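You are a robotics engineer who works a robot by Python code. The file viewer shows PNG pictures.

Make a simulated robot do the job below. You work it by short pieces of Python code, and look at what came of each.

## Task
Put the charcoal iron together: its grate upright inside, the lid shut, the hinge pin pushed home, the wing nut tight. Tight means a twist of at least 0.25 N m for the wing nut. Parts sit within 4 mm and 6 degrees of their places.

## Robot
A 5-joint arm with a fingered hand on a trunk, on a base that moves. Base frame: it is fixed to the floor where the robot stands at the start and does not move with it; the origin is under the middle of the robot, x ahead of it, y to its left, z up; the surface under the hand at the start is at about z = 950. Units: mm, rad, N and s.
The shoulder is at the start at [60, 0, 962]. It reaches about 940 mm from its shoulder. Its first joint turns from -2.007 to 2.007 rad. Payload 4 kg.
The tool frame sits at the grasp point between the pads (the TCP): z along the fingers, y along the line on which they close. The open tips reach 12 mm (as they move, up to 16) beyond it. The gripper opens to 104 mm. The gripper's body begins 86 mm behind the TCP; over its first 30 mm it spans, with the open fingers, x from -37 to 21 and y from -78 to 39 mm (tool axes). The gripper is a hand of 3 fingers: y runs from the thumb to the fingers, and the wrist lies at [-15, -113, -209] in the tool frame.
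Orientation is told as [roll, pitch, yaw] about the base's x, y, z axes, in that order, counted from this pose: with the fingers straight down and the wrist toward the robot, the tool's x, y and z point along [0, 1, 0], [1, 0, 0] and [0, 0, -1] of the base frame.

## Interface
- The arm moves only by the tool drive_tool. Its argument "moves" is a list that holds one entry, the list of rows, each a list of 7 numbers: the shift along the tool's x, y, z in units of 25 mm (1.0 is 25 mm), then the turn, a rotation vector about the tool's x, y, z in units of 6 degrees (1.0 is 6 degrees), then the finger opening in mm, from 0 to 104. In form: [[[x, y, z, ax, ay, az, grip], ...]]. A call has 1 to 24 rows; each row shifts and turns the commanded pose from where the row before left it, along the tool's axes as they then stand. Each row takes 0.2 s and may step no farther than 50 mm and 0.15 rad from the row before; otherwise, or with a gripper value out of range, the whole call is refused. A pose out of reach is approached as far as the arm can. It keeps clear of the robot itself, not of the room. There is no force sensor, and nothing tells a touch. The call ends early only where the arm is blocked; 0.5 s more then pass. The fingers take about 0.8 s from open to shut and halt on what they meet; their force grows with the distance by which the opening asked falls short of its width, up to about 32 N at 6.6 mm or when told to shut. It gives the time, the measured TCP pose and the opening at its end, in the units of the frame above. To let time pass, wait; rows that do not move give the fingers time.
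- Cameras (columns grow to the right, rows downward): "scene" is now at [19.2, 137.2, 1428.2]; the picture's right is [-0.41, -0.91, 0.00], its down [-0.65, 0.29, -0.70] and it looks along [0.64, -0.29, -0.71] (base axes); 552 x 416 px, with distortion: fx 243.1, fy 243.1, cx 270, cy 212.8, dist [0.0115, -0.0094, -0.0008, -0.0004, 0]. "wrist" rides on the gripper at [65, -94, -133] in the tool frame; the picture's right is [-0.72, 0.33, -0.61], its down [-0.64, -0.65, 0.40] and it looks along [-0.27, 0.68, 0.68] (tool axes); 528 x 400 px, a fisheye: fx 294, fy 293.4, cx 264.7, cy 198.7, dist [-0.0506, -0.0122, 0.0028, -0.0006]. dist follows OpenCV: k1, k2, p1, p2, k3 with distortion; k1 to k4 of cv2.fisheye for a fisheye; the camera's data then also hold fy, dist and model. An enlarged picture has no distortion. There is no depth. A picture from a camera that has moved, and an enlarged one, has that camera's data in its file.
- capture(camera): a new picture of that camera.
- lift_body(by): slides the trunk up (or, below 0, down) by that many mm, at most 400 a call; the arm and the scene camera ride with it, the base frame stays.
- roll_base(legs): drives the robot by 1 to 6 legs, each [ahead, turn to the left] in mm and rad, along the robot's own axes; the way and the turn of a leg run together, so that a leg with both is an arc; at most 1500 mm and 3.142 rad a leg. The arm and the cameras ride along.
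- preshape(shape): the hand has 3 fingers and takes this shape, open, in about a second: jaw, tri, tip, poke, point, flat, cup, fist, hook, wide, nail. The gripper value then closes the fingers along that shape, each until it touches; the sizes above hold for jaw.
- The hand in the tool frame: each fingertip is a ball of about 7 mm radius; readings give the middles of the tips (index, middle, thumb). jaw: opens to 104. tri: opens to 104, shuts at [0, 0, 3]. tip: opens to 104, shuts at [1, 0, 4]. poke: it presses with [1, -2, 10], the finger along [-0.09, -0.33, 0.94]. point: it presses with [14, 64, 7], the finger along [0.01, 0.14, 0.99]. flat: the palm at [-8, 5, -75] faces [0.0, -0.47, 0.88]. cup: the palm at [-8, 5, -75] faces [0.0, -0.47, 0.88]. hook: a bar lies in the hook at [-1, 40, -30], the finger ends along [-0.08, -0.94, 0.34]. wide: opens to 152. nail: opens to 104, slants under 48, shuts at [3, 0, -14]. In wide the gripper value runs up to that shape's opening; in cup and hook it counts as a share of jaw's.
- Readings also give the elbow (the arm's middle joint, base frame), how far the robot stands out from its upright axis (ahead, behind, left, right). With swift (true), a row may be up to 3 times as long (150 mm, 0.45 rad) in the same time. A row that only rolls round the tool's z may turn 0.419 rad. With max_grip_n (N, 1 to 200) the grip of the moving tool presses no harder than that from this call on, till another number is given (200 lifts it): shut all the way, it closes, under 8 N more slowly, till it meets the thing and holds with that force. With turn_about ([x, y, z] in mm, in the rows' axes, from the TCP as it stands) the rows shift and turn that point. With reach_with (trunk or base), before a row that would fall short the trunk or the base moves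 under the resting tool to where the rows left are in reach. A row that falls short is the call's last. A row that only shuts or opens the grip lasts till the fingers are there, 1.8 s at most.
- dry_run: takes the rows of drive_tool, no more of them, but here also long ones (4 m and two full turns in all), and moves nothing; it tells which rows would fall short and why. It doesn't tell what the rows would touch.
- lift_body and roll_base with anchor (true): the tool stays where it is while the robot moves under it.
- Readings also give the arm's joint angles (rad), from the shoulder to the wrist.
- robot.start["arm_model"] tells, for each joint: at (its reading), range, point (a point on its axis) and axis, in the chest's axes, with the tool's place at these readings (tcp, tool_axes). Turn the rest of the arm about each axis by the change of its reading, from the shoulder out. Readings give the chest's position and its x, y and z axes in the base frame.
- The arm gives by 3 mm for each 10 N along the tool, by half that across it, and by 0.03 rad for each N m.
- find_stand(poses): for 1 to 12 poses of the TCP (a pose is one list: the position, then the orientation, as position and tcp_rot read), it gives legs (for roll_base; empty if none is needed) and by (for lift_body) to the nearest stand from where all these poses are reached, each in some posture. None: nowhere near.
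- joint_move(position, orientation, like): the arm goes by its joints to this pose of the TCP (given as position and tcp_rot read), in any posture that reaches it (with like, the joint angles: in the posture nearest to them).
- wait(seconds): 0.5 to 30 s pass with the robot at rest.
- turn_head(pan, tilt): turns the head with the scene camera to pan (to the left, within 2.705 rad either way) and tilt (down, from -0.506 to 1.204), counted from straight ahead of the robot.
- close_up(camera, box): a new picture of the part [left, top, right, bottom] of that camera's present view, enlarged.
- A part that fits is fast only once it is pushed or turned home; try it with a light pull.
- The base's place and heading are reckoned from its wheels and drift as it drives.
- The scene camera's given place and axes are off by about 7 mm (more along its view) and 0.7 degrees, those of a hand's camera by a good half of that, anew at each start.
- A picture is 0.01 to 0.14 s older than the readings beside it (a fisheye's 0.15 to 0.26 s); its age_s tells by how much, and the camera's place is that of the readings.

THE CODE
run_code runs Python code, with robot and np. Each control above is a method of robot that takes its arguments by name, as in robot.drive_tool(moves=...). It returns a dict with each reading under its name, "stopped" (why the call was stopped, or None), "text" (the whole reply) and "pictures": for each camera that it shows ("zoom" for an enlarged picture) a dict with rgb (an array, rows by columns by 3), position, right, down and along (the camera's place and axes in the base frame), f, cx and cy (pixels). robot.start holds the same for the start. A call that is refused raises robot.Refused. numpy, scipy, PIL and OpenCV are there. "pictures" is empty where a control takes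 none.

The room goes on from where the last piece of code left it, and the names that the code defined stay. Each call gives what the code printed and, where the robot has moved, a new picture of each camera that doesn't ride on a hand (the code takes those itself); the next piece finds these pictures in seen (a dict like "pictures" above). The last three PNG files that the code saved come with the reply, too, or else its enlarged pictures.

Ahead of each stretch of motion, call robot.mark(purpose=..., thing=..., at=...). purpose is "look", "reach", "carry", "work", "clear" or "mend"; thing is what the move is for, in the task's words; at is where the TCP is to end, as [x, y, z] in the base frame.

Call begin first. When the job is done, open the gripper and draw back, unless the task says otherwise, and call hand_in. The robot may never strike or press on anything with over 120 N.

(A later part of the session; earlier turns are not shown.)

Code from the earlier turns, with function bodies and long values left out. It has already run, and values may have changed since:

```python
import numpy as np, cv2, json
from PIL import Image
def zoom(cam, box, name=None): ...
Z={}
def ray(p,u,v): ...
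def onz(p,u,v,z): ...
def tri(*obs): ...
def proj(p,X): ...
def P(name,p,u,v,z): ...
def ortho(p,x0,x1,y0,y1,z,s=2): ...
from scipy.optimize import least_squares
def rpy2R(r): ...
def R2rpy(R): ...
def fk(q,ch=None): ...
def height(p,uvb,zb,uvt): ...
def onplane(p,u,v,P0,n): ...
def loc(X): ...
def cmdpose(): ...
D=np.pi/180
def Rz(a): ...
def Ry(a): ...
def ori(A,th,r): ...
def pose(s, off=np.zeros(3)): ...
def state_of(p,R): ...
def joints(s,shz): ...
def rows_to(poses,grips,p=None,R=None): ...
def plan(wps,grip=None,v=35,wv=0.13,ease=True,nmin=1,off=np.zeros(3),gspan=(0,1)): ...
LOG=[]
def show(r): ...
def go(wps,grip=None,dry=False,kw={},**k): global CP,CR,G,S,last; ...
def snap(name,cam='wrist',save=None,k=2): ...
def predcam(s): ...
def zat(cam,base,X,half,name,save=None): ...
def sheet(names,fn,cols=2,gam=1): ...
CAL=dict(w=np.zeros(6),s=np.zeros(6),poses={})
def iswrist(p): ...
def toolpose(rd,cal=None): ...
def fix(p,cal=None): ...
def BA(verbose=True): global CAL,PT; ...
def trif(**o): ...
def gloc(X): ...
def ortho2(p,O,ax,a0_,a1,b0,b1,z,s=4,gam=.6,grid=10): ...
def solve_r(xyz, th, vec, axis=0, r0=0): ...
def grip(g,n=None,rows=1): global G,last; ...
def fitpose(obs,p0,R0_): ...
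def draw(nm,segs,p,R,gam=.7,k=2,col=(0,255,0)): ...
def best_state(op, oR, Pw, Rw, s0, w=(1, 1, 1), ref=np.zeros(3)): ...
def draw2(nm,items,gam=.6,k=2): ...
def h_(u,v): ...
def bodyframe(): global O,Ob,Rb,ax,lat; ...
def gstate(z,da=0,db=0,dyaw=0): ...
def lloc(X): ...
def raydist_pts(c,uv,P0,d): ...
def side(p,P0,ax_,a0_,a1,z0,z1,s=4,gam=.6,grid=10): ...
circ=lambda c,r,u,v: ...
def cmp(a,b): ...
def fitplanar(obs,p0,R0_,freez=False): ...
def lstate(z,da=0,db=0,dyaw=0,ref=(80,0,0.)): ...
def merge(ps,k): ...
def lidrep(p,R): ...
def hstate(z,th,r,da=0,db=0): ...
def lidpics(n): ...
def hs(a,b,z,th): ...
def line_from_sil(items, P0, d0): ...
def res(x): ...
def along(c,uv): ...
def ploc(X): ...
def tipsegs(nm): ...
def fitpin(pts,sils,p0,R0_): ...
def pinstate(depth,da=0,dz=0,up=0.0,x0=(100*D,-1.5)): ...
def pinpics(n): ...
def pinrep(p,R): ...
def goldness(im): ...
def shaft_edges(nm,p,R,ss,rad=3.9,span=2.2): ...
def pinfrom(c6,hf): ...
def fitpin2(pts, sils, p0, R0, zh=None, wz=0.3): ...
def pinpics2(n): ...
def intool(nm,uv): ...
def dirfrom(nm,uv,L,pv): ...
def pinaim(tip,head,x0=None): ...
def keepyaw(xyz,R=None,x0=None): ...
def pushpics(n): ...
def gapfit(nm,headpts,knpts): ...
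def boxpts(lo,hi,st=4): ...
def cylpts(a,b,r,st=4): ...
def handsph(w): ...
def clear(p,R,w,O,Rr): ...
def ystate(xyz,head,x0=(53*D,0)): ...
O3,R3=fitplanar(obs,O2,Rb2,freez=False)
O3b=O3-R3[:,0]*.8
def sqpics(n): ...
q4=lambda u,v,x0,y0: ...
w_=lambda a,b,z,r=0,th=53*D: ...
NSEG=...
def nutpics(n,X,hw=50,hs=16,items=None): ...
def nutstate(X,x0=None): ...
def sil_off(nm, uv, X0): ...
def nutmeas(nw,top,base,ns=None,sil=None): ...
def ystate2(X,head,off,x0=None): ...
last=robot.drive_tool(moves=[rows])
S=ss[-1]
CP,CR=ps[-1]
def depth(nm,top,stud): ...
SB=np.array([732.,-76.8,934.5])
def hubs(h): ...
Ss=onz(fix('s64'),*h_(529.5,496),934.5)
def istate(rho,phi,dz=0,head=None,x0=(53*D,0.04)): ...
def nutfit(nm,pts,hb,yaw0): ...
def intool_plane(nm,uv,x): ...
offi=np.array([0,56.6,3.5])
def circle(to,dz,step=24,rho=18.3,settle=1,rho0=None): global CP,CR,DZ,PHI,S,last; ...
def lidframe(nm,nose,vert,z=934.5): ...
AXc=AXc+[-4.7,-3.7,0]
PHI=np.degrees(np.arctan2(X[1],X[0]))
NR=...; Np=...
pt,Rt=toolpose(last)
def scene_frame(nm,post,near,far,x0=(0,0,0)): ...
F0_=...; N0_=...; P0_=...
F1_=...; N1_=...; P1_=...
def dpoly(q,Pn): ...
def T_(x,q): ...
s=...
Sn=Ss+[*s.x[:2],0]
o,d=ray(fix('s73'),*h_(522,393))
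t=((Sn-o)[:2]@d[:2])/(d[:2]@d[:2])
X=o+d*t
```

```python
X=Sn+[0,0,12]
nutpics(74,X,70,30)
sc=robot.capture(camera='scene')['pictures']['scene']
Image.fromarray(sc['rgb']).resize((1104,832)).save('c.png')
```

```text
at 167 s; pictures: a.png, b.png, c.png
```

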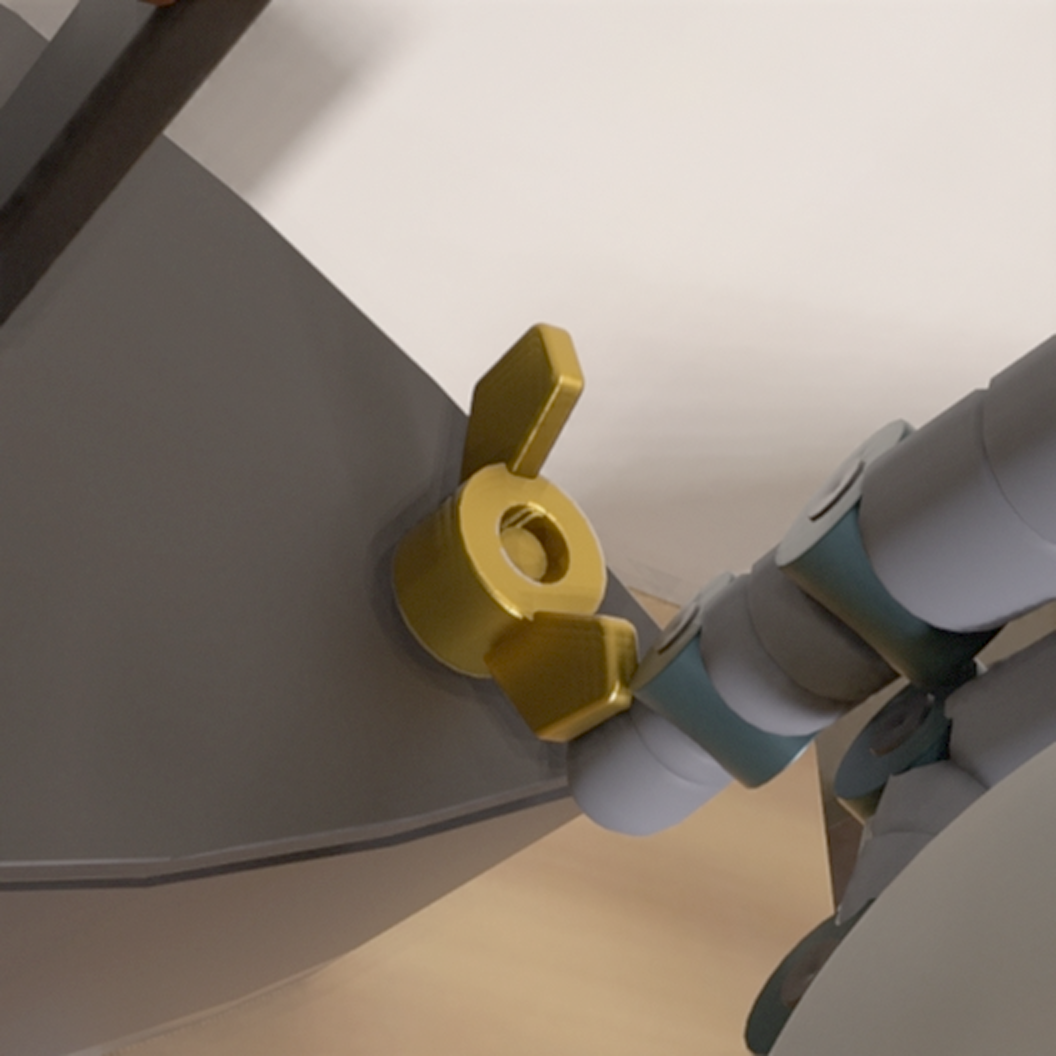

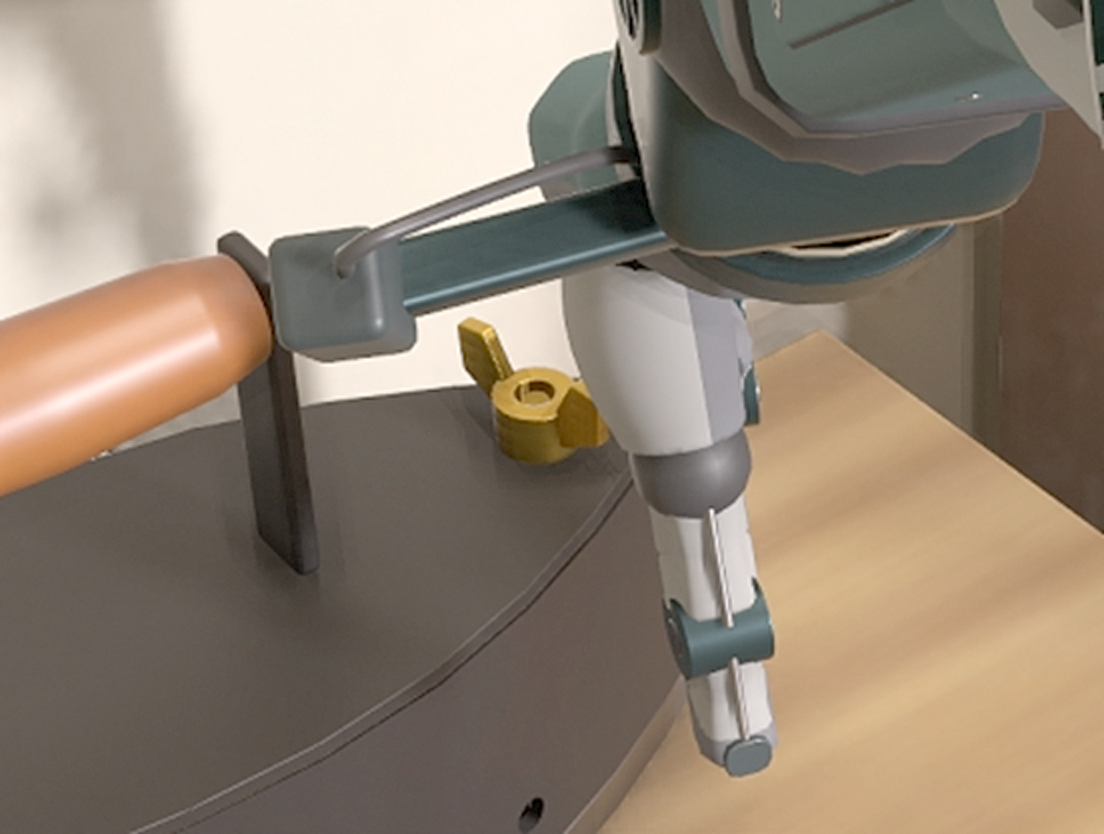

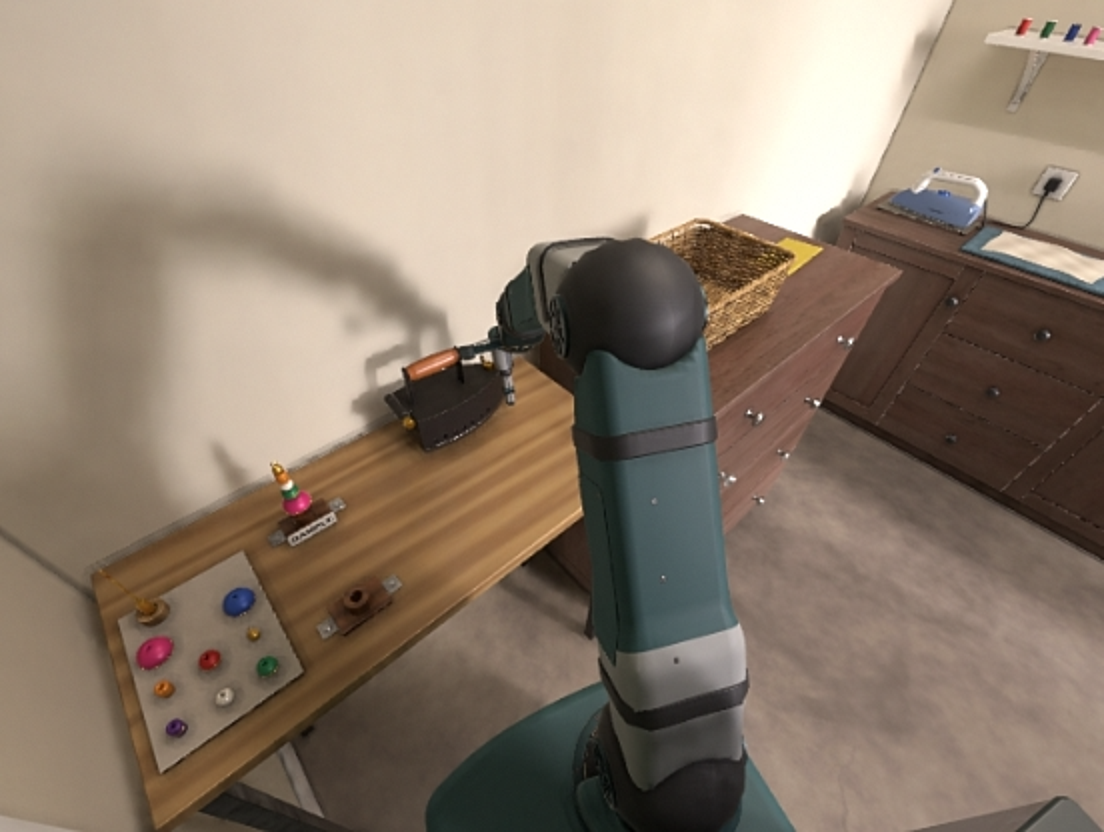

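```python
print(CP,S,toolpose(last)[0])
for r in LOG[-14:]: print(r['time'],r['position'],r['width'],r['fingertips'][0])
c=fix('w74n')
for nm,uv,z in [('hubtop',(532,543),934.5+14.4)]:
    for dz in (-2,0,2): print(nm,dz,onz(c,*h_(*uv),z+dz))
Image.fromarray(draw2('w74n',[tipsegs('w74n'),(hubs(2.1),np.array([727.5,-80.6,934.5]),np.eye(3),(0,255,0))])).save('a.png')
print(CAL)
```

```text
[669.164 -88.288 953.204] [669.164 -88.288 953.204   0.925   0.008] [669.6 -88.5 954.3]
141.5 [723.2, -182.6, 869.1] 49.2 [0.6, 32.0, 4.0]
143.1 [720.9, -184.4, 869.6] 35.6 [0.8, 24.8, 3.6]
145.7 [730.4, -76.7, 979.1] 35.1 [-0.8, 24.4, 3.8]
146.5 [737.5, -76.7, 967.6] 35.1 [-0.8, 24.4, 3.8]
147.3 [736.4, -77.1, 966.7] 37.8 [1.3, 24.2, 3.7]
148.3 [735.5, -77.4, 961.2] 37.8 [1.3, 24.2, 3.7]
149.0 [735.5, -77.7, 959.2] 37.8 [-0.3, 24.2, 4.1]
150.8 [735.5, -78.7, 958.5] 36.0 [-0.3, 24.2, 4.1]
152.1 [735.3, -79.5, 959.3] 82.9 [-0.4, 47.5, 4.5]
154.0 [709.0, -68.7, 959.5] 82.9 [-0.4, 47.5, 4.5]
156.4 [668.0, -70.1, 956.7] 79.9 [0.0, 43.9, 4.7]
159.3 [702.0, -69.5, 956.7] 93.1 [-0.3, 60.9, 2.4]
165.0 [687.5, -82.5, 954.1] 99.6 [0.2, 58.4, 2.2]
167.1 [669.6, -88.5, 954.3] 91.4 [0.1, 45.3, 4.8]
hubtop -2 [727.431 -80.91  946.9  ]
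hubtop 0 [725.387 -79.888 948.9  ]
hubtop 2 [723.343 -78.867 950.9  ]
{'w': array([ 0.427, -0.309,  2.154,  0.002,  0.004,  0.002]), 's': array([ 0.97 ,  2.942,  4.798, -0.001,  0.006, -0.011]), 'poses': {0.0: array([-0.033, -0.003,  0.089,  0.   ,  0.   , -0.001]), 1.9: array([-0.072, -0.729, -0.702, -0.003, -0.   , -0.   ]), 4.0: array([ 0.052,  0.145,  0.157,  0.   , -0.002,  0.   ]), 5.6: array([-0.442, -0.174,  0.949, -0.   , -0.   , -0.   ]), 13.7: array([ 0.693, -0.32 , -1.368,  0.   ,  0.   , -0.   ]), 15.2: array([ 0.114,  0.13 ,  0.113,  0.   , -0.   , -0.   ]), 20.7: array([-0.071, -0.06 , -0.078, -0.   ,  0.   , -0.   ]), 22.6: array([-0.505,  0.575,  0.823,  0.   ,  0.001,  0.   ]), 26.1: array([ 0.288, -0.108,  0.081, -0.   , -0.   ,  0.001]), 33.7: array([ 0.108,  0.169, -0.355,  0.   , -0.   ,  0.001]), 35.6: array([-0.376,  0.259,  0.136,  0.   ,  0.   ,  0.   ]), 36.8: array([ 0.495,  0.12 , -0.048,  0.   , -0.   , -0.001]), 58.9: array([-0.072,  0.006,  0.002,  0.   ,  0.   , -0.   ]), 77.4: array([-0.063, -0.112, -0.062,  0.   ,  0.   , -0.   ])}}
at 167 s; pictures: a.png
```

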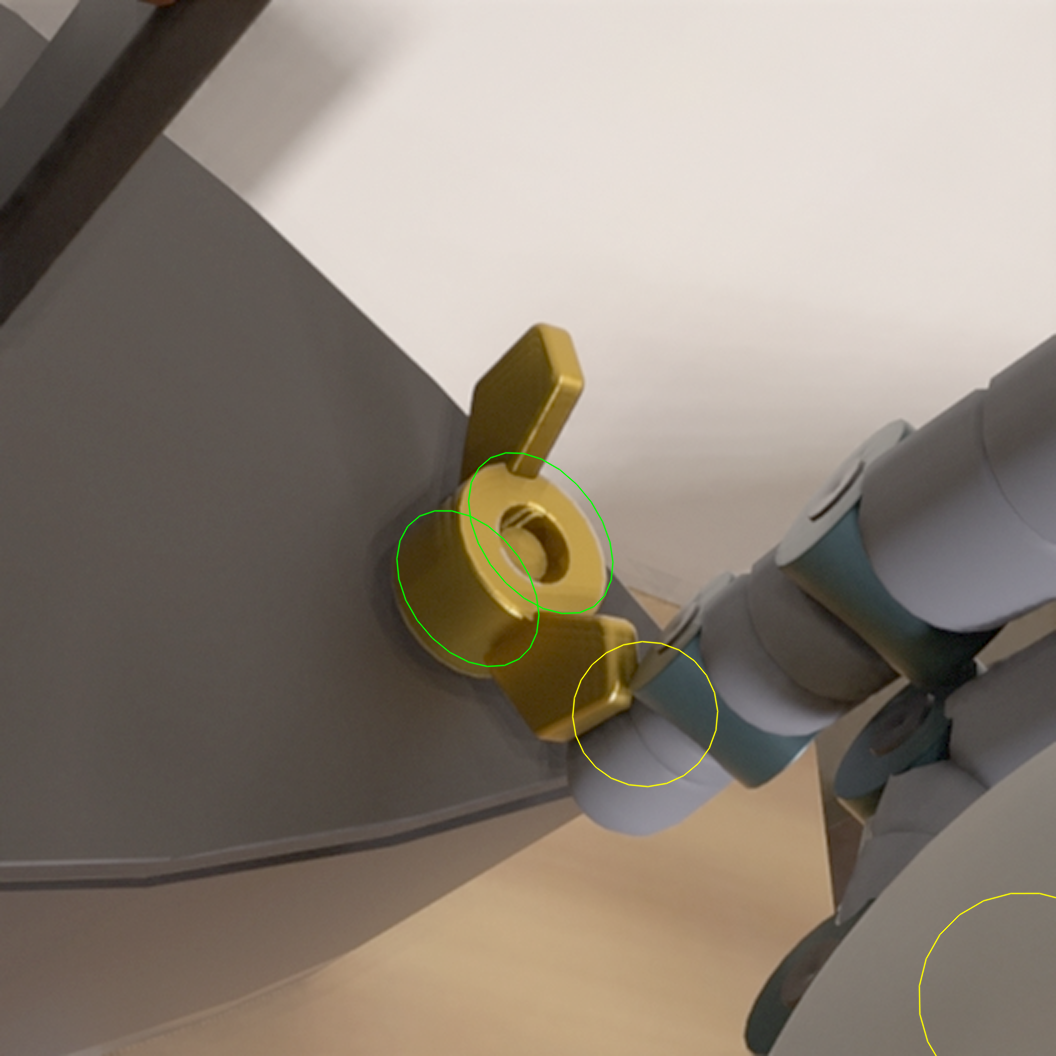

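```python
offi=np.array([0,58,2.7]); AXc=np.array([727.2,-80.4,953.9]); G=104.0
X=CP+CR@offi; d=X-AXc; PHI=np.degrees(np.arctan2(d[1],d[0])); DZ=d[2]; r0=np.hypot(*d[:2]); print(PHI,DZ,r0)
for ph in range(0,360,45):
    s=istate(18,ph*D,-4.5); p,R,_=pose(s); print(ph,clear(p,R,104,O3b,R3))
circle(PHI-360,-4.6,step=17,rho=17.8,settle=2,rho0=r0)
nutpics(75,SB+[-4.7,-3.7,12])
```

```text
-92.93308741214196 -3.3958078251320103 18.004149728803835
0 {'post': (np.float64(36.8), np.float64(26.8)), 'handle': (np.float64(42.1), np.float64(30.3)), 'lid': (np.float64(6.6), np.float64(79.2)), 'hinge': (np.float64(135.0), np.float64(143.7)), 'bmax': 25}
45 {'post': (np.float64(24.2), np.float64(16.4)), 'handle': (np.float64(29.4), np.float64(19.8)), 'lid': (np.float64(6.8), np.float64(78.6)), 'hinge': (np.float64(123.0), np.float64(133.9)), 'bmax': 23}
90 {'post': (np.float64(20.2), np.float64(13.8)), 'handle': (np.float64(23.7), np.float64(17.3)), 'lid': (np.float64(7.0), np.float64(78.7)), 'hinge': (np.float64(120.1), np.float64(130.8)), 'bmax': 12}
135 {'post': (np.float64(27.9), np.float64(20.8)), 'handle': (np.float64(30.4), np.float64(23.8)), 'lid': (np.float64(6.7), np.float64(79.5)), 'hinge': (np.float64(128.6), np.float64(136.4)), 'bmax': -1}
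180 {'post': (np.float64(40.8), np.float64(33.3)), 'handle': (np.float64(42.7), np.float64(36.0)), 'lid': (np.float64(6.6), np.float64(80.0)), 'hinge': (np.float64(142.3), np.float64(146.8)), 'bmax': -9}
225 {'post': (np.float64(50.8), np.float64(43.0)), 'handle': (np.float64(53.0), np.float64(46.3)), 'lid': (np.float64(7.5), np.float64(79.7)), 'hinge': (np.float64(152.9), np.float64(153.1)), 'bmax': -7}
270 {'post': (np.float64(52.7), np.float64(45.7)), 'handle': (np.float64(56.5), np.float64(49.0)), 'lid': (np.float64(7.0), np.float64(79.7)), 'hinge': (np.float64(155.2), np.float64(152.4)), 'bmax': 3}
315 {'post': (np.float64(47.7), np.float64(38.9)), 'handle': (np.float64(52.6), np.float64(42.3)), 'lid': (np.float64(6.7), np.float64(79.6)), 'hinge': (np.float64(148.1), np.float64(149.0)), 'bmax': 17}
25
stopped None t 173.3 pos [668.8, -88.6, 952.5] rot [0.007, -0.002, -0.179] w 91.2 chest [-0.4, 0.5, 1062.0] q [0.171, 0.496, 0.0, 1.716, 0.0, 0.283, 0.01]
  err [-0.4 -0.5  0.5] [ 0.002 -0.002 -0.004] tips [[-0.3, 50.3, 4.3], [-9.1, -4.8, -47.1], [0.6, -58.7, 1.4]]
at 176 s; pictures: scene, a.png, b.png
```

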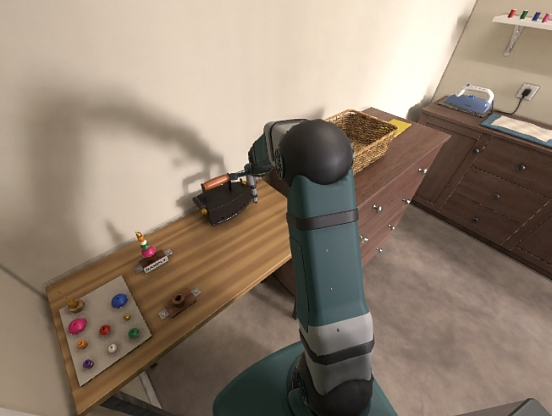

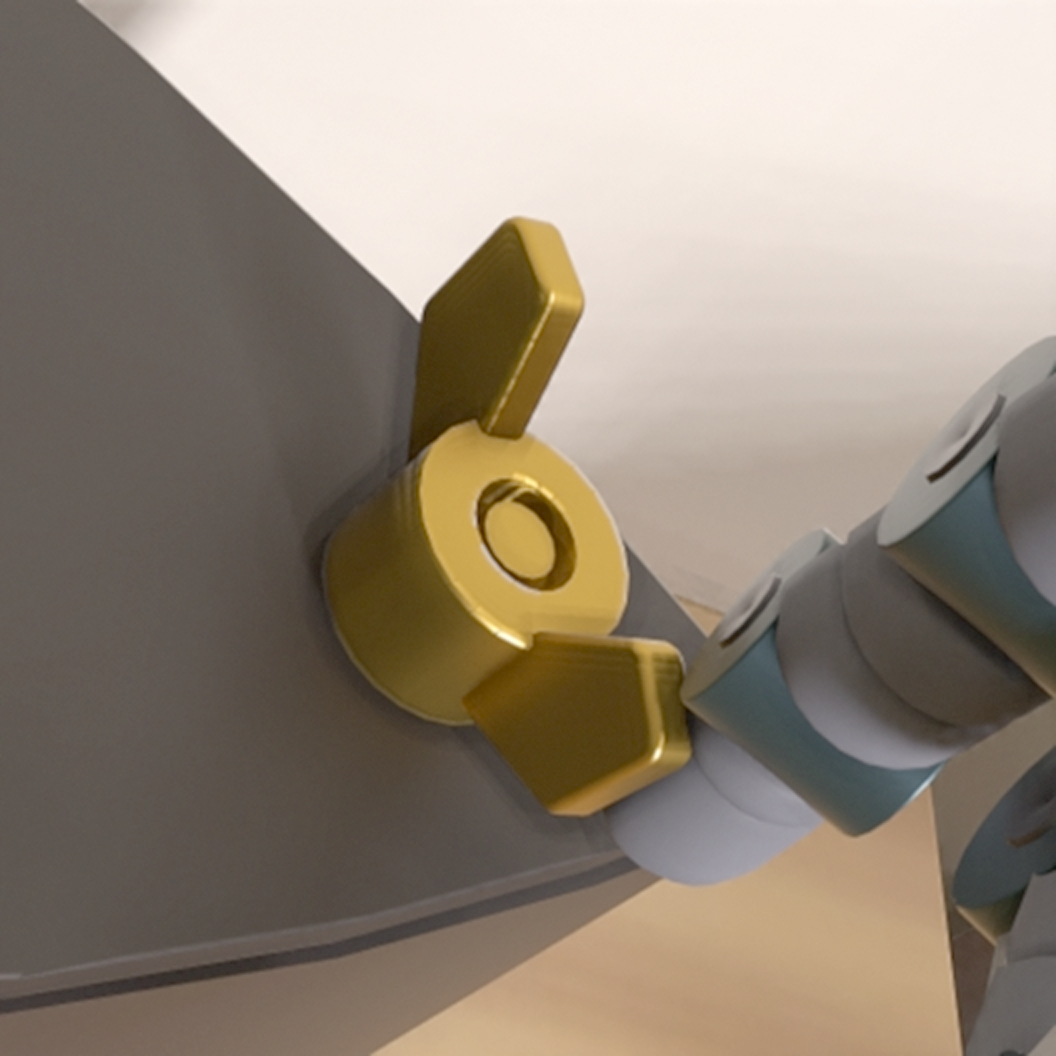

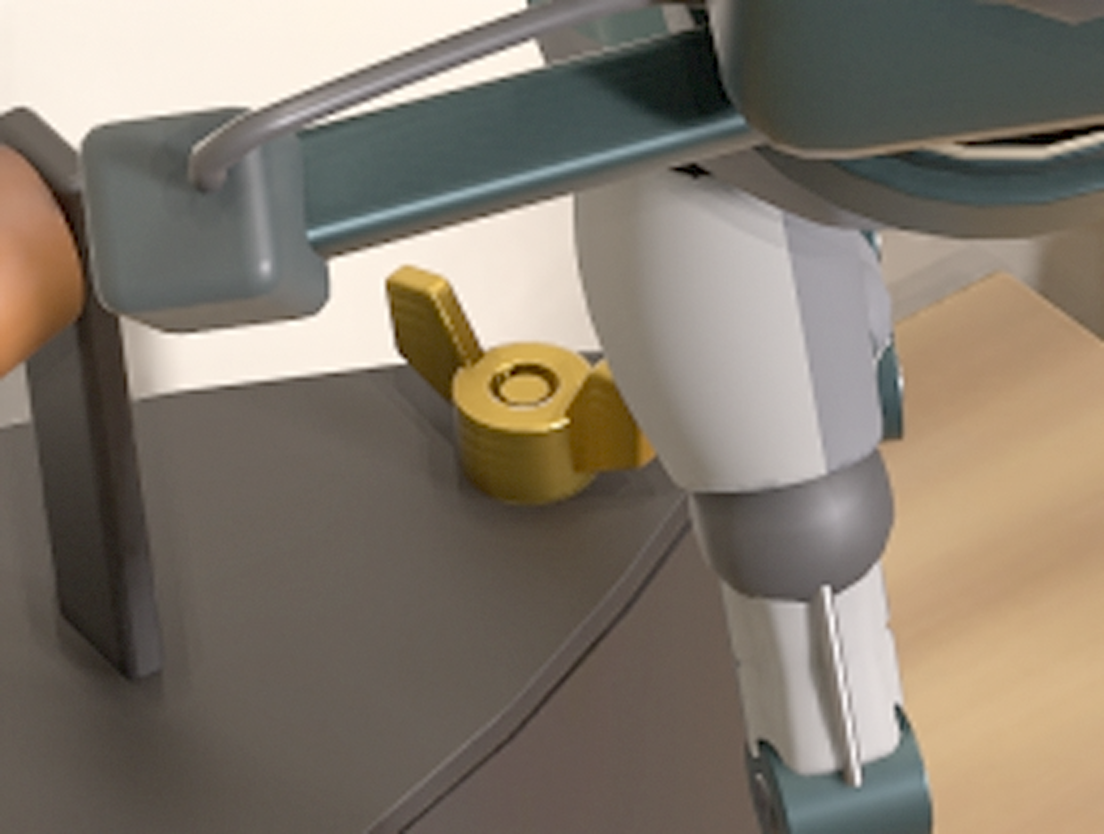

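```python
print(depth('w75n',(525.5,534),(517,538.5)))
b=snap('w75b'); zat('wrist',b,SB+[-4.7,-3.7,10],26,'w75m'); Image.fromarray(draw2('w75m',[],gam=.5)).save('a.png')
print(robot.capture(camera='wrist').keys())
sc=robot.capture(camera='scene')['pictures']['scene']; zat('scene',sc,SB+[-4.7,-3.7,10],10,'s75m'); Image.fromarray(draw2('s75m',[],gam=.5)).save('b.png')
```

```text
(array([-0.05, -0.09,  0.83]), np.float64(41.0))
dict_keys(['stopped', 'text', 'taken', 'pictures'])
at 180 s; pictures: a.png, b.png
```

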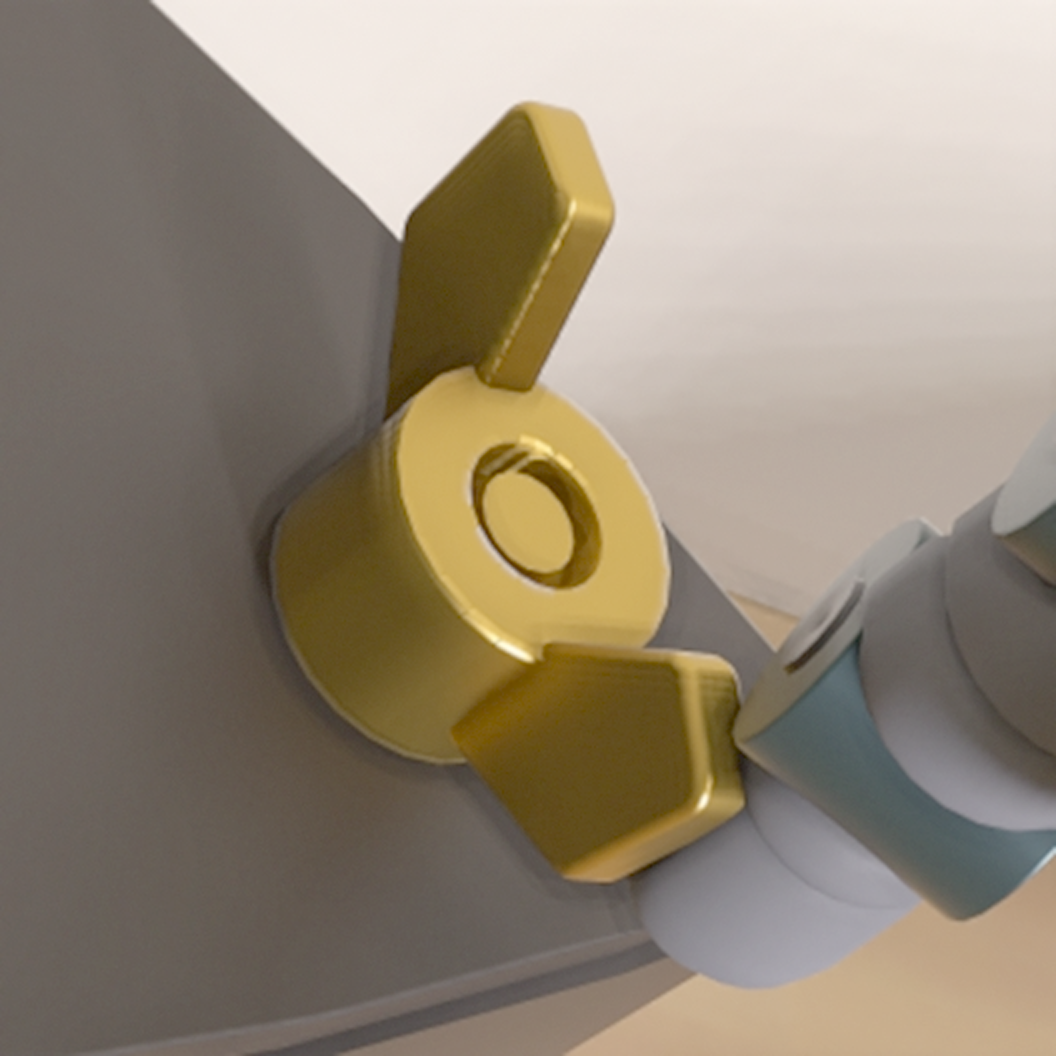

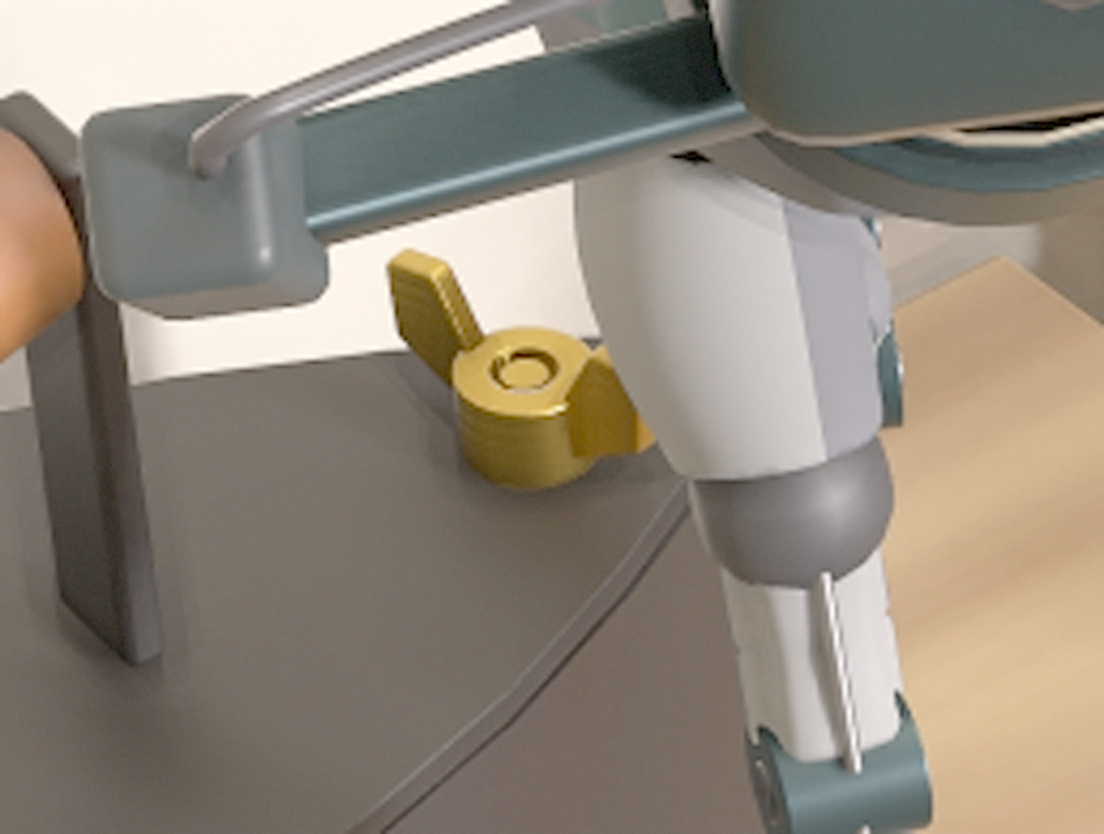

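```python
last=robot.wait(seconds=0.5); show(last)
b=snap('w75c'); zat('wrist',b,SB+[-4.7,-12,10],70,'w75k'); Image.fromarray(draw2('w75k',[tipsegs('w75k')],gam=.5)).save('a.png')
```

```text
stopped None t 182.4 pos [669.1, -88.6, 952.7] rot [0.007, -0.002, -0.179] w 91.4 chest [-0.3, 0.5, 1062.1] q [0.169, 0.496, 0.0, 1.716, 0.0, 0.283, 0.01]
  err [-0.1 -0.5  0.7] [ 0.002 -0.002 -0.004] tips [[0.4, 49.7, 5.7], [-9.1, -4.8, -47.1], [0.6, -58.7, 1.4]]
at 184 s; pictures: scene, a.png
```

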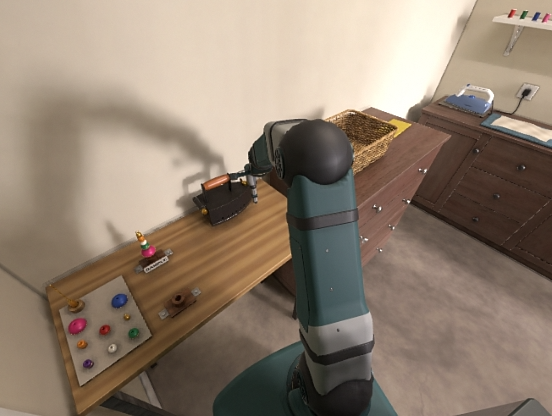

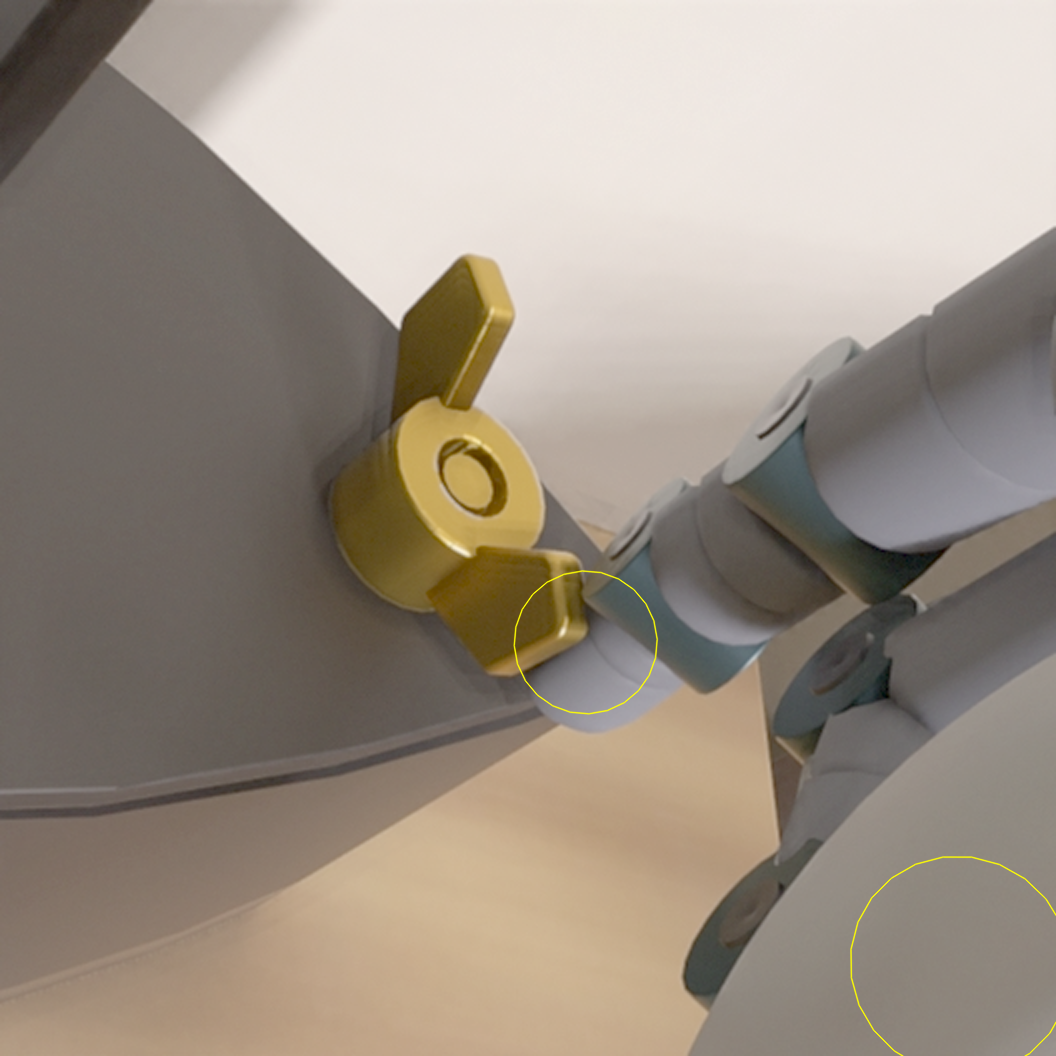

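```python
BOX=[196,168,262,226]
def iron(nm):
    z=zoom('scene',BOX,None); z['rd']=last; Z[nm]=z; return z
def shift(n0,n1,boxes):
    a=cv2.cvtColor(Z[n0]['rgb'],cv2.COLOR_RGB2GRAY).astype(np.float32); b=cv2.cvtColor(Z[n1]['rgb'],cv2.COLOR_RGB2GRAY).astype(np.float32); out={}
    for k,(l,t,r,bt) in boxes.items():
        m=14; T=a[t:bt,l:r]; l0,t0=max(l-m,0),max(t-m,0); res=cv2.matchTemplate(b[t0:bt+m,l0:r+m],T,cv2.TM_CCOEFF_NORMED); res=cv2.resize(res,None,fx=5,fy=5,interpolation=cv2.INTER_CUBIC); _,v,_,p=cv2.minMaxLoc(res)
        out[k]=(round((p[0]-2)/5+l0-l,1),round((p[1]-2)/5+t0-t,1),round(v,2))
    return out
iron('i0'); print(Z['i0']['rgb'].shape)
PHI+=360
circle(-258,-4.8,step=15,rho=17.8,settle=2)
iron('i1')
b=snap('w76'); zat('wrist',b,SB+[-4.7,-3.7,12],70,'w76n'); Image.fromarray(draw2('w76n',[tipsegs('w76n')],gam=.5)).save('a.png')
Image.fromarray(draw2('i0',[],gam=.5)).save('b.png'); Image.fromarray(draw2('i1',[],gam=.5)).save('c.png')
```

```text
(417, 552, 3)
15
stopped None t 189.3 pos [665.4, -53.2, 953.2] rot [0.041, 0.003, -0.171] w 95.3 chest [-0.3, 0.6, 1062.1] q [0.117, 0.476, 0.0, 1.747, 0.0, 0.274, 0.07]
  err [-1.  -0.2  1.4] [-0.003  0.004  0.004] tips [[-0.5, 57.3, 2.9], [-9.1, -4.8, -47.1], [0.6, -58.7, 1.4]]
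at 191 s; pictures: scene, a.png, b.png, c.png
```

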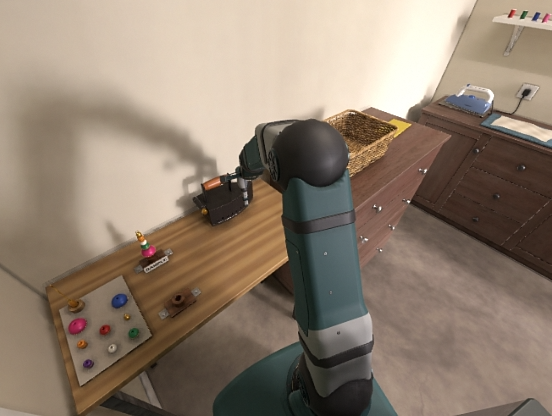

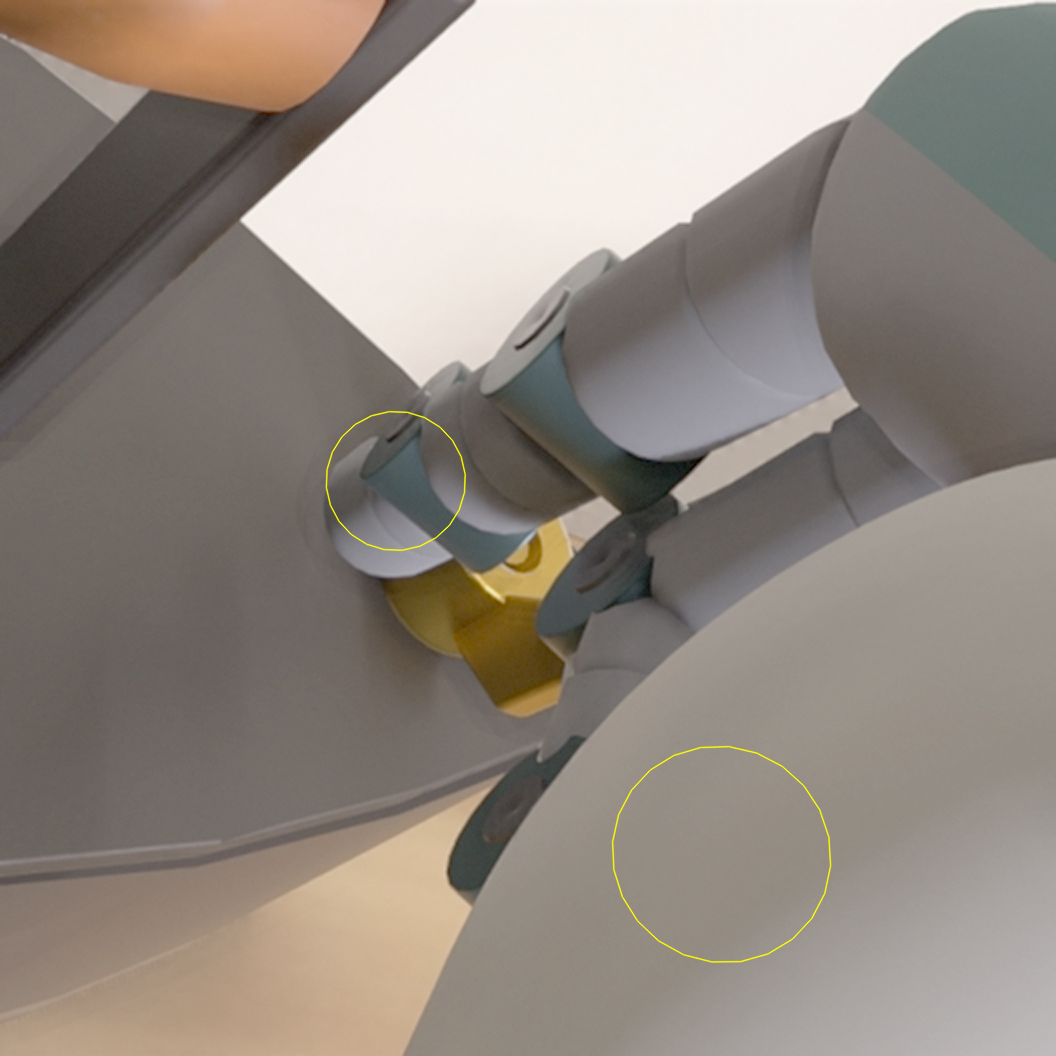

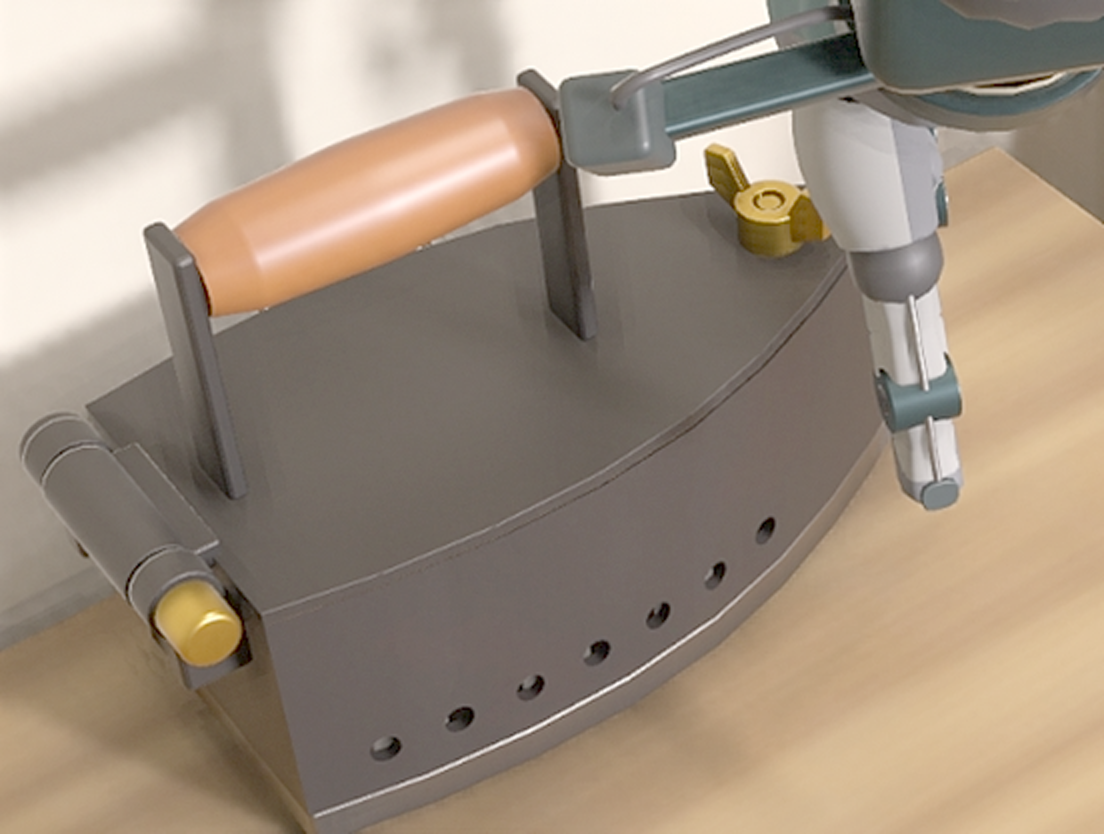

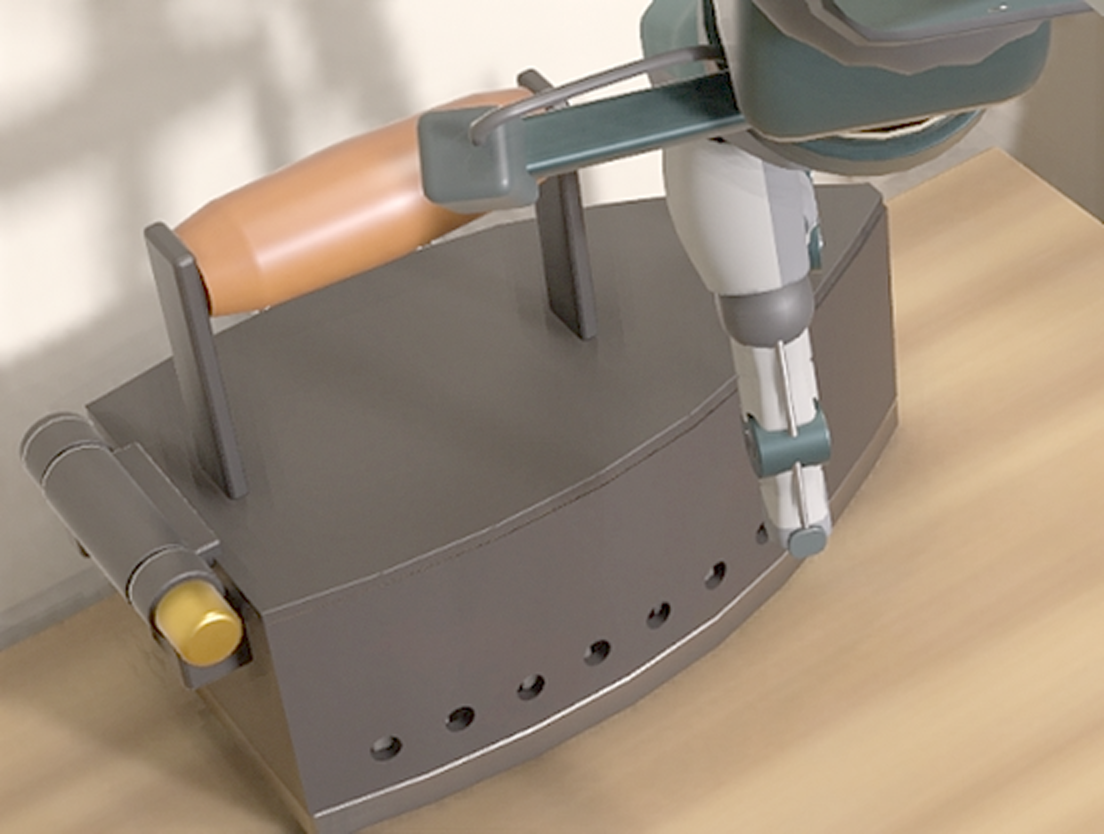

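```python
b=snap('w76b'); zat('wrist',b,SB+[-6.7,-5.7,12],30,'w76m'); Image.fromarray(draw2('w76m',[],gam=.5)).save('a.png')
print(NSEG)
ims=[]
for nm in ['w75m','w76m']:
    ims.append(draw2(nm,[(NSEG,np.array([727,-80.4,935.5]),Rz(26*D),(0,255,0))],gam=.5))
Image.fromarray(ims[0]).save('b.png'); Image.fromarray(ims[1]).save('c.png')
```

```text
[[[np.float64(9.0), np.float64(0.0), np.float64(0.0)], [np.float64(8.693332436601615), np.float64(2.3293714059226867), np.float64(0.0)], [np.float64(7.794228634059948), np.float64(4.499999999999999), np.float64(0.0)], [np.float64(6.3639610306789285), np.float64(6.363961030678928), np.float64(0.0)], [np.float64(4.500000000000001), np.float64(7.794228634059947), np.float64(0.0)], [np.float64(2.3293714059226884), np.float64(8.693332436601613), np.float64(0.0)], [np.float64(5.51091059616309e-16), np.float64(9.0), np.float64(0.0)], [np.float64(-2.3293714059226858), np.float64(8.693332436601615), np.float64(0.0)], [np.float64(-4.499999999999998), np.float64(7.794228634059948), np.float64(0.0)], [np.float64(-6.363961030678928), np.float64(6.3639610306789285), np.float64(0.0)], [np.float64(-7.794228634059946), np.float64(4.500000000000003), np.float64(0.0)], [np.float64(-8.693332436601613), np.float64(2.3293714059226893), np.float64(0.0)], [np.float64(-9.0), np.float64(1.102182119232618e-15), np.float64(0.0)], [np.float64(-8.693332436601615), np.float64(-2.329371405922683), np.float64(0.0)], [np.float64(-7.79422863405995), np.float64(-4.499999999999997), np.float64(0.0)], [np.float64(-6.363961030678931), np.float64(-6.363961030678924), np.float64(0.0)], [np.float64(-4.5000000000000036), np.float64(-7.794228634059945), np.float64(0.0)], [np.float64(-2.3293714059226938), np.float64(-8.693332436601613), np.float64(0.0)], [np.float64(-1.6532731788489267e-15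), np.float64(-9.0), np.float64(0.0)], [np.float64(2.3293714059226827), np.float64(-8.693332436601615), np.float64(0.0)], [np.float64(4.499999999999994), np.float64(-7.794228634059952), np.float64(0.0)], [np.float64(6.363961030678926), np.float64(-6.363961030678929), np.float64(0.0)], [np.float64(7.794228634059945), np.float64(-4.5000000000000036), np.float64(0.0)], [np.float64(8.693332436601613), np.float64(-2.329371405922694), np.float64(0.0)], [np.float64(9.0), np.float64(-2.204364238465236e-15), np.float64(0.0)]], [[np.float64(9.0), np.float64(0.0), np.float64(12.5)], [np.float64(8.693332436601615), np.float64(2.3293714059226867), np.float64(12.5)], [np.float64(7.794228634059948), np.float64(4.499999999999999), np.float64(12.5)], [np.float64(6.3639610306789285), np.float64(6.363961030678928), np.float64(12.5)], [np.float64(4.500000000000001), np.float64(7.794228634059947), np.float64(12.5)], [np.float64(2.3293714059226884), np.float64(8.693332436601613), np.float64(12.5)], [np.float64(5.51091059616309e-16), np.float64(9.0), np.float64(12.5)], [np.float64(-2.3293714059226858), np.float64(8.693332436601615), np.float64(12.5)], [np.float64(-4.499999999999998), np.float64(7.794228634059948), np.float64(12.5)], [np.float64(-6.363961030678928), np.float64(6.3639610306789285), np.float64(12.5)], [np.float64(-7.794228634059946), np.float64(4.500000000000003), np.float64(12.5)], [np.float64(-8.693332436601613), np.float64(2.3293714059226893), np.float64(12.5)], [np.float64(-9.0), np.float64(1.102182119232618e-15), np.float64(12.5)], [np.float64(-8.693332436601615), np.float64(-2.329371405922683), np.float64(12.5)], [np.float64(-7.79422863405995), np.float64(-4.499999999999997), np.float64(12.5)], [np.float64(-6.363961030678931), np.float64(-6.363961030678924), np.float64(12.5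)], [np.float64(-4.5000000000000036), np.float64(-7.794228634059945), np.float64(12.5)], [np.float64(-2.3293714059226938), np.float64(-8.693332436601613), np.float64(12.5)], [np.float64(-1.6532731788489267e-15), np.float64(-9.0), np.float64(12.5)], [np.float64(2.3293714059226827), np.float64(-8.693332436601615), np.float64(12.5)], [np.float64(4.499999999999994), np.float64(-7.794228634059952), np.float64(12.5)], [np.float64(6.363961030678926), np.float64(-6.363961030678929), np.float64(12.5)], [np.float64(7.794228634059945), np.float64(-4.5000000000000036), np.float64(12.5)], [np.float64(8.693332436601613), np.float64(-2.329371405922694), np.float64(12.5)], [np.float64(9.0), np.float64(-2.204364238465236e-15), np.float64(12.5)]], [[np.float64(4.3), np.float64(0.0), np.float64(12.5)], [np.float64(4.153481053042993), np.float64(1.1129218939408392), np.float64(12.5)], [np.float64(3.7239092362730863), np.float64(2.1499999999999995), np.float64(12.5)], [np.float64(3.0405591591021546), np.float64(3.040559159102154), np.float64(12.5)], [np.float64(2.1500000000000004), np.float64(3.723909236273086), np.float64(12.5)], [np.float64(1.11292189394084), np.float64(4.153481053042993), np.float64(12.5)], [np.float64(2.632990618166809e-16), np.float64(4.3), np.float64(12.5)], [np.float64(-1.1129218939408387), np.float64(4.153481053042993), np.float64(12.5)], [np.float64(-2.149999999999999), np.float64(3.7239092362730863), np.float64(12.5)], [np.float64(-3.040559159102154), np.float64(3.0405591591021546), np.float64(12.5)], [np.float64(-3.7239092362730855), np.float64(2.1500000000000012), np.float64(12.5)], [np.float64(-4.153481053042993), np.float64(1.1129218939408403), np.float64(12.5)], [np.float64(-4.3), np.float64(5.265981236333618e-16), np.float64(12.5)], [np.float64(-4.153481053042994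), np.float64(-1.1129218939408374), np.float64(12.5)], [np.float64(-3.723909236273087), np.float64(-2.1499999999999986), np.float64(12.5)], [np.float64(-3.040559159102156), np.float64(-3.0405591591021524), np.float64(12.5)], [np.float64(-2.1500000000000017), np.float64(-3.723909236273085), np.float64(12.5)], [np.float64(-1.1129218939408425), np.float64(-4.153481053042992), np.float64(12.5)], [np.float64(-7.898971854500428e-16), np.float64(-4.3), np.float64(12.5)], [np.float64(1.1129218939408372), np.float64(-4.153481053042994), np.float64(12.5)], [np.float64(2.1499999999999972), np.float64(-3.7239092362730877), np.float64(12.5)], [np.float64(3.0405591591021537), np.float64(-3.040559159102155), np.float64(12.5)], [np.float64(3.723909236273085), np.float64(-2.1500000000000017), np.float64(12.5)], [np.float64(4.153481053042992), np.float64(-1.1129218939408427), np.float64(12.5)], [np.float64(4.3), np.float64(-1.0531962472667237e-15), np.float64(12.5)]], [[8.6, 1.8, 12.5], [13.3, 1.8, 22.6], [20.1, 1.8, 22], [19.9, 1.8, 10.3], [8.8, 1.8, 4]], [[8.6, -1.8, 12.5], [13.3, -1.8, 22.6], [20.1, -1.8, 22], [19.9, -1.8, 10.3], [8.8, -1.8, 4]], [[-8.6, 1.8, 12.5], [-13.3, 1.8, 22.6], [-20.1, 1.8, 22], [-19.9, 1.8, 10.3], [-8.8, 1.8, 4]], [[-8.6, -1.8, 12.5], [-13.3, -1.8, 22.6], [-20.1, -1.8, 22], [-19.9, -1.8, 10.3], [-8.8, -1.8, 4]]]
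at 194 s; pictures: a.png, b.png, c.png
```

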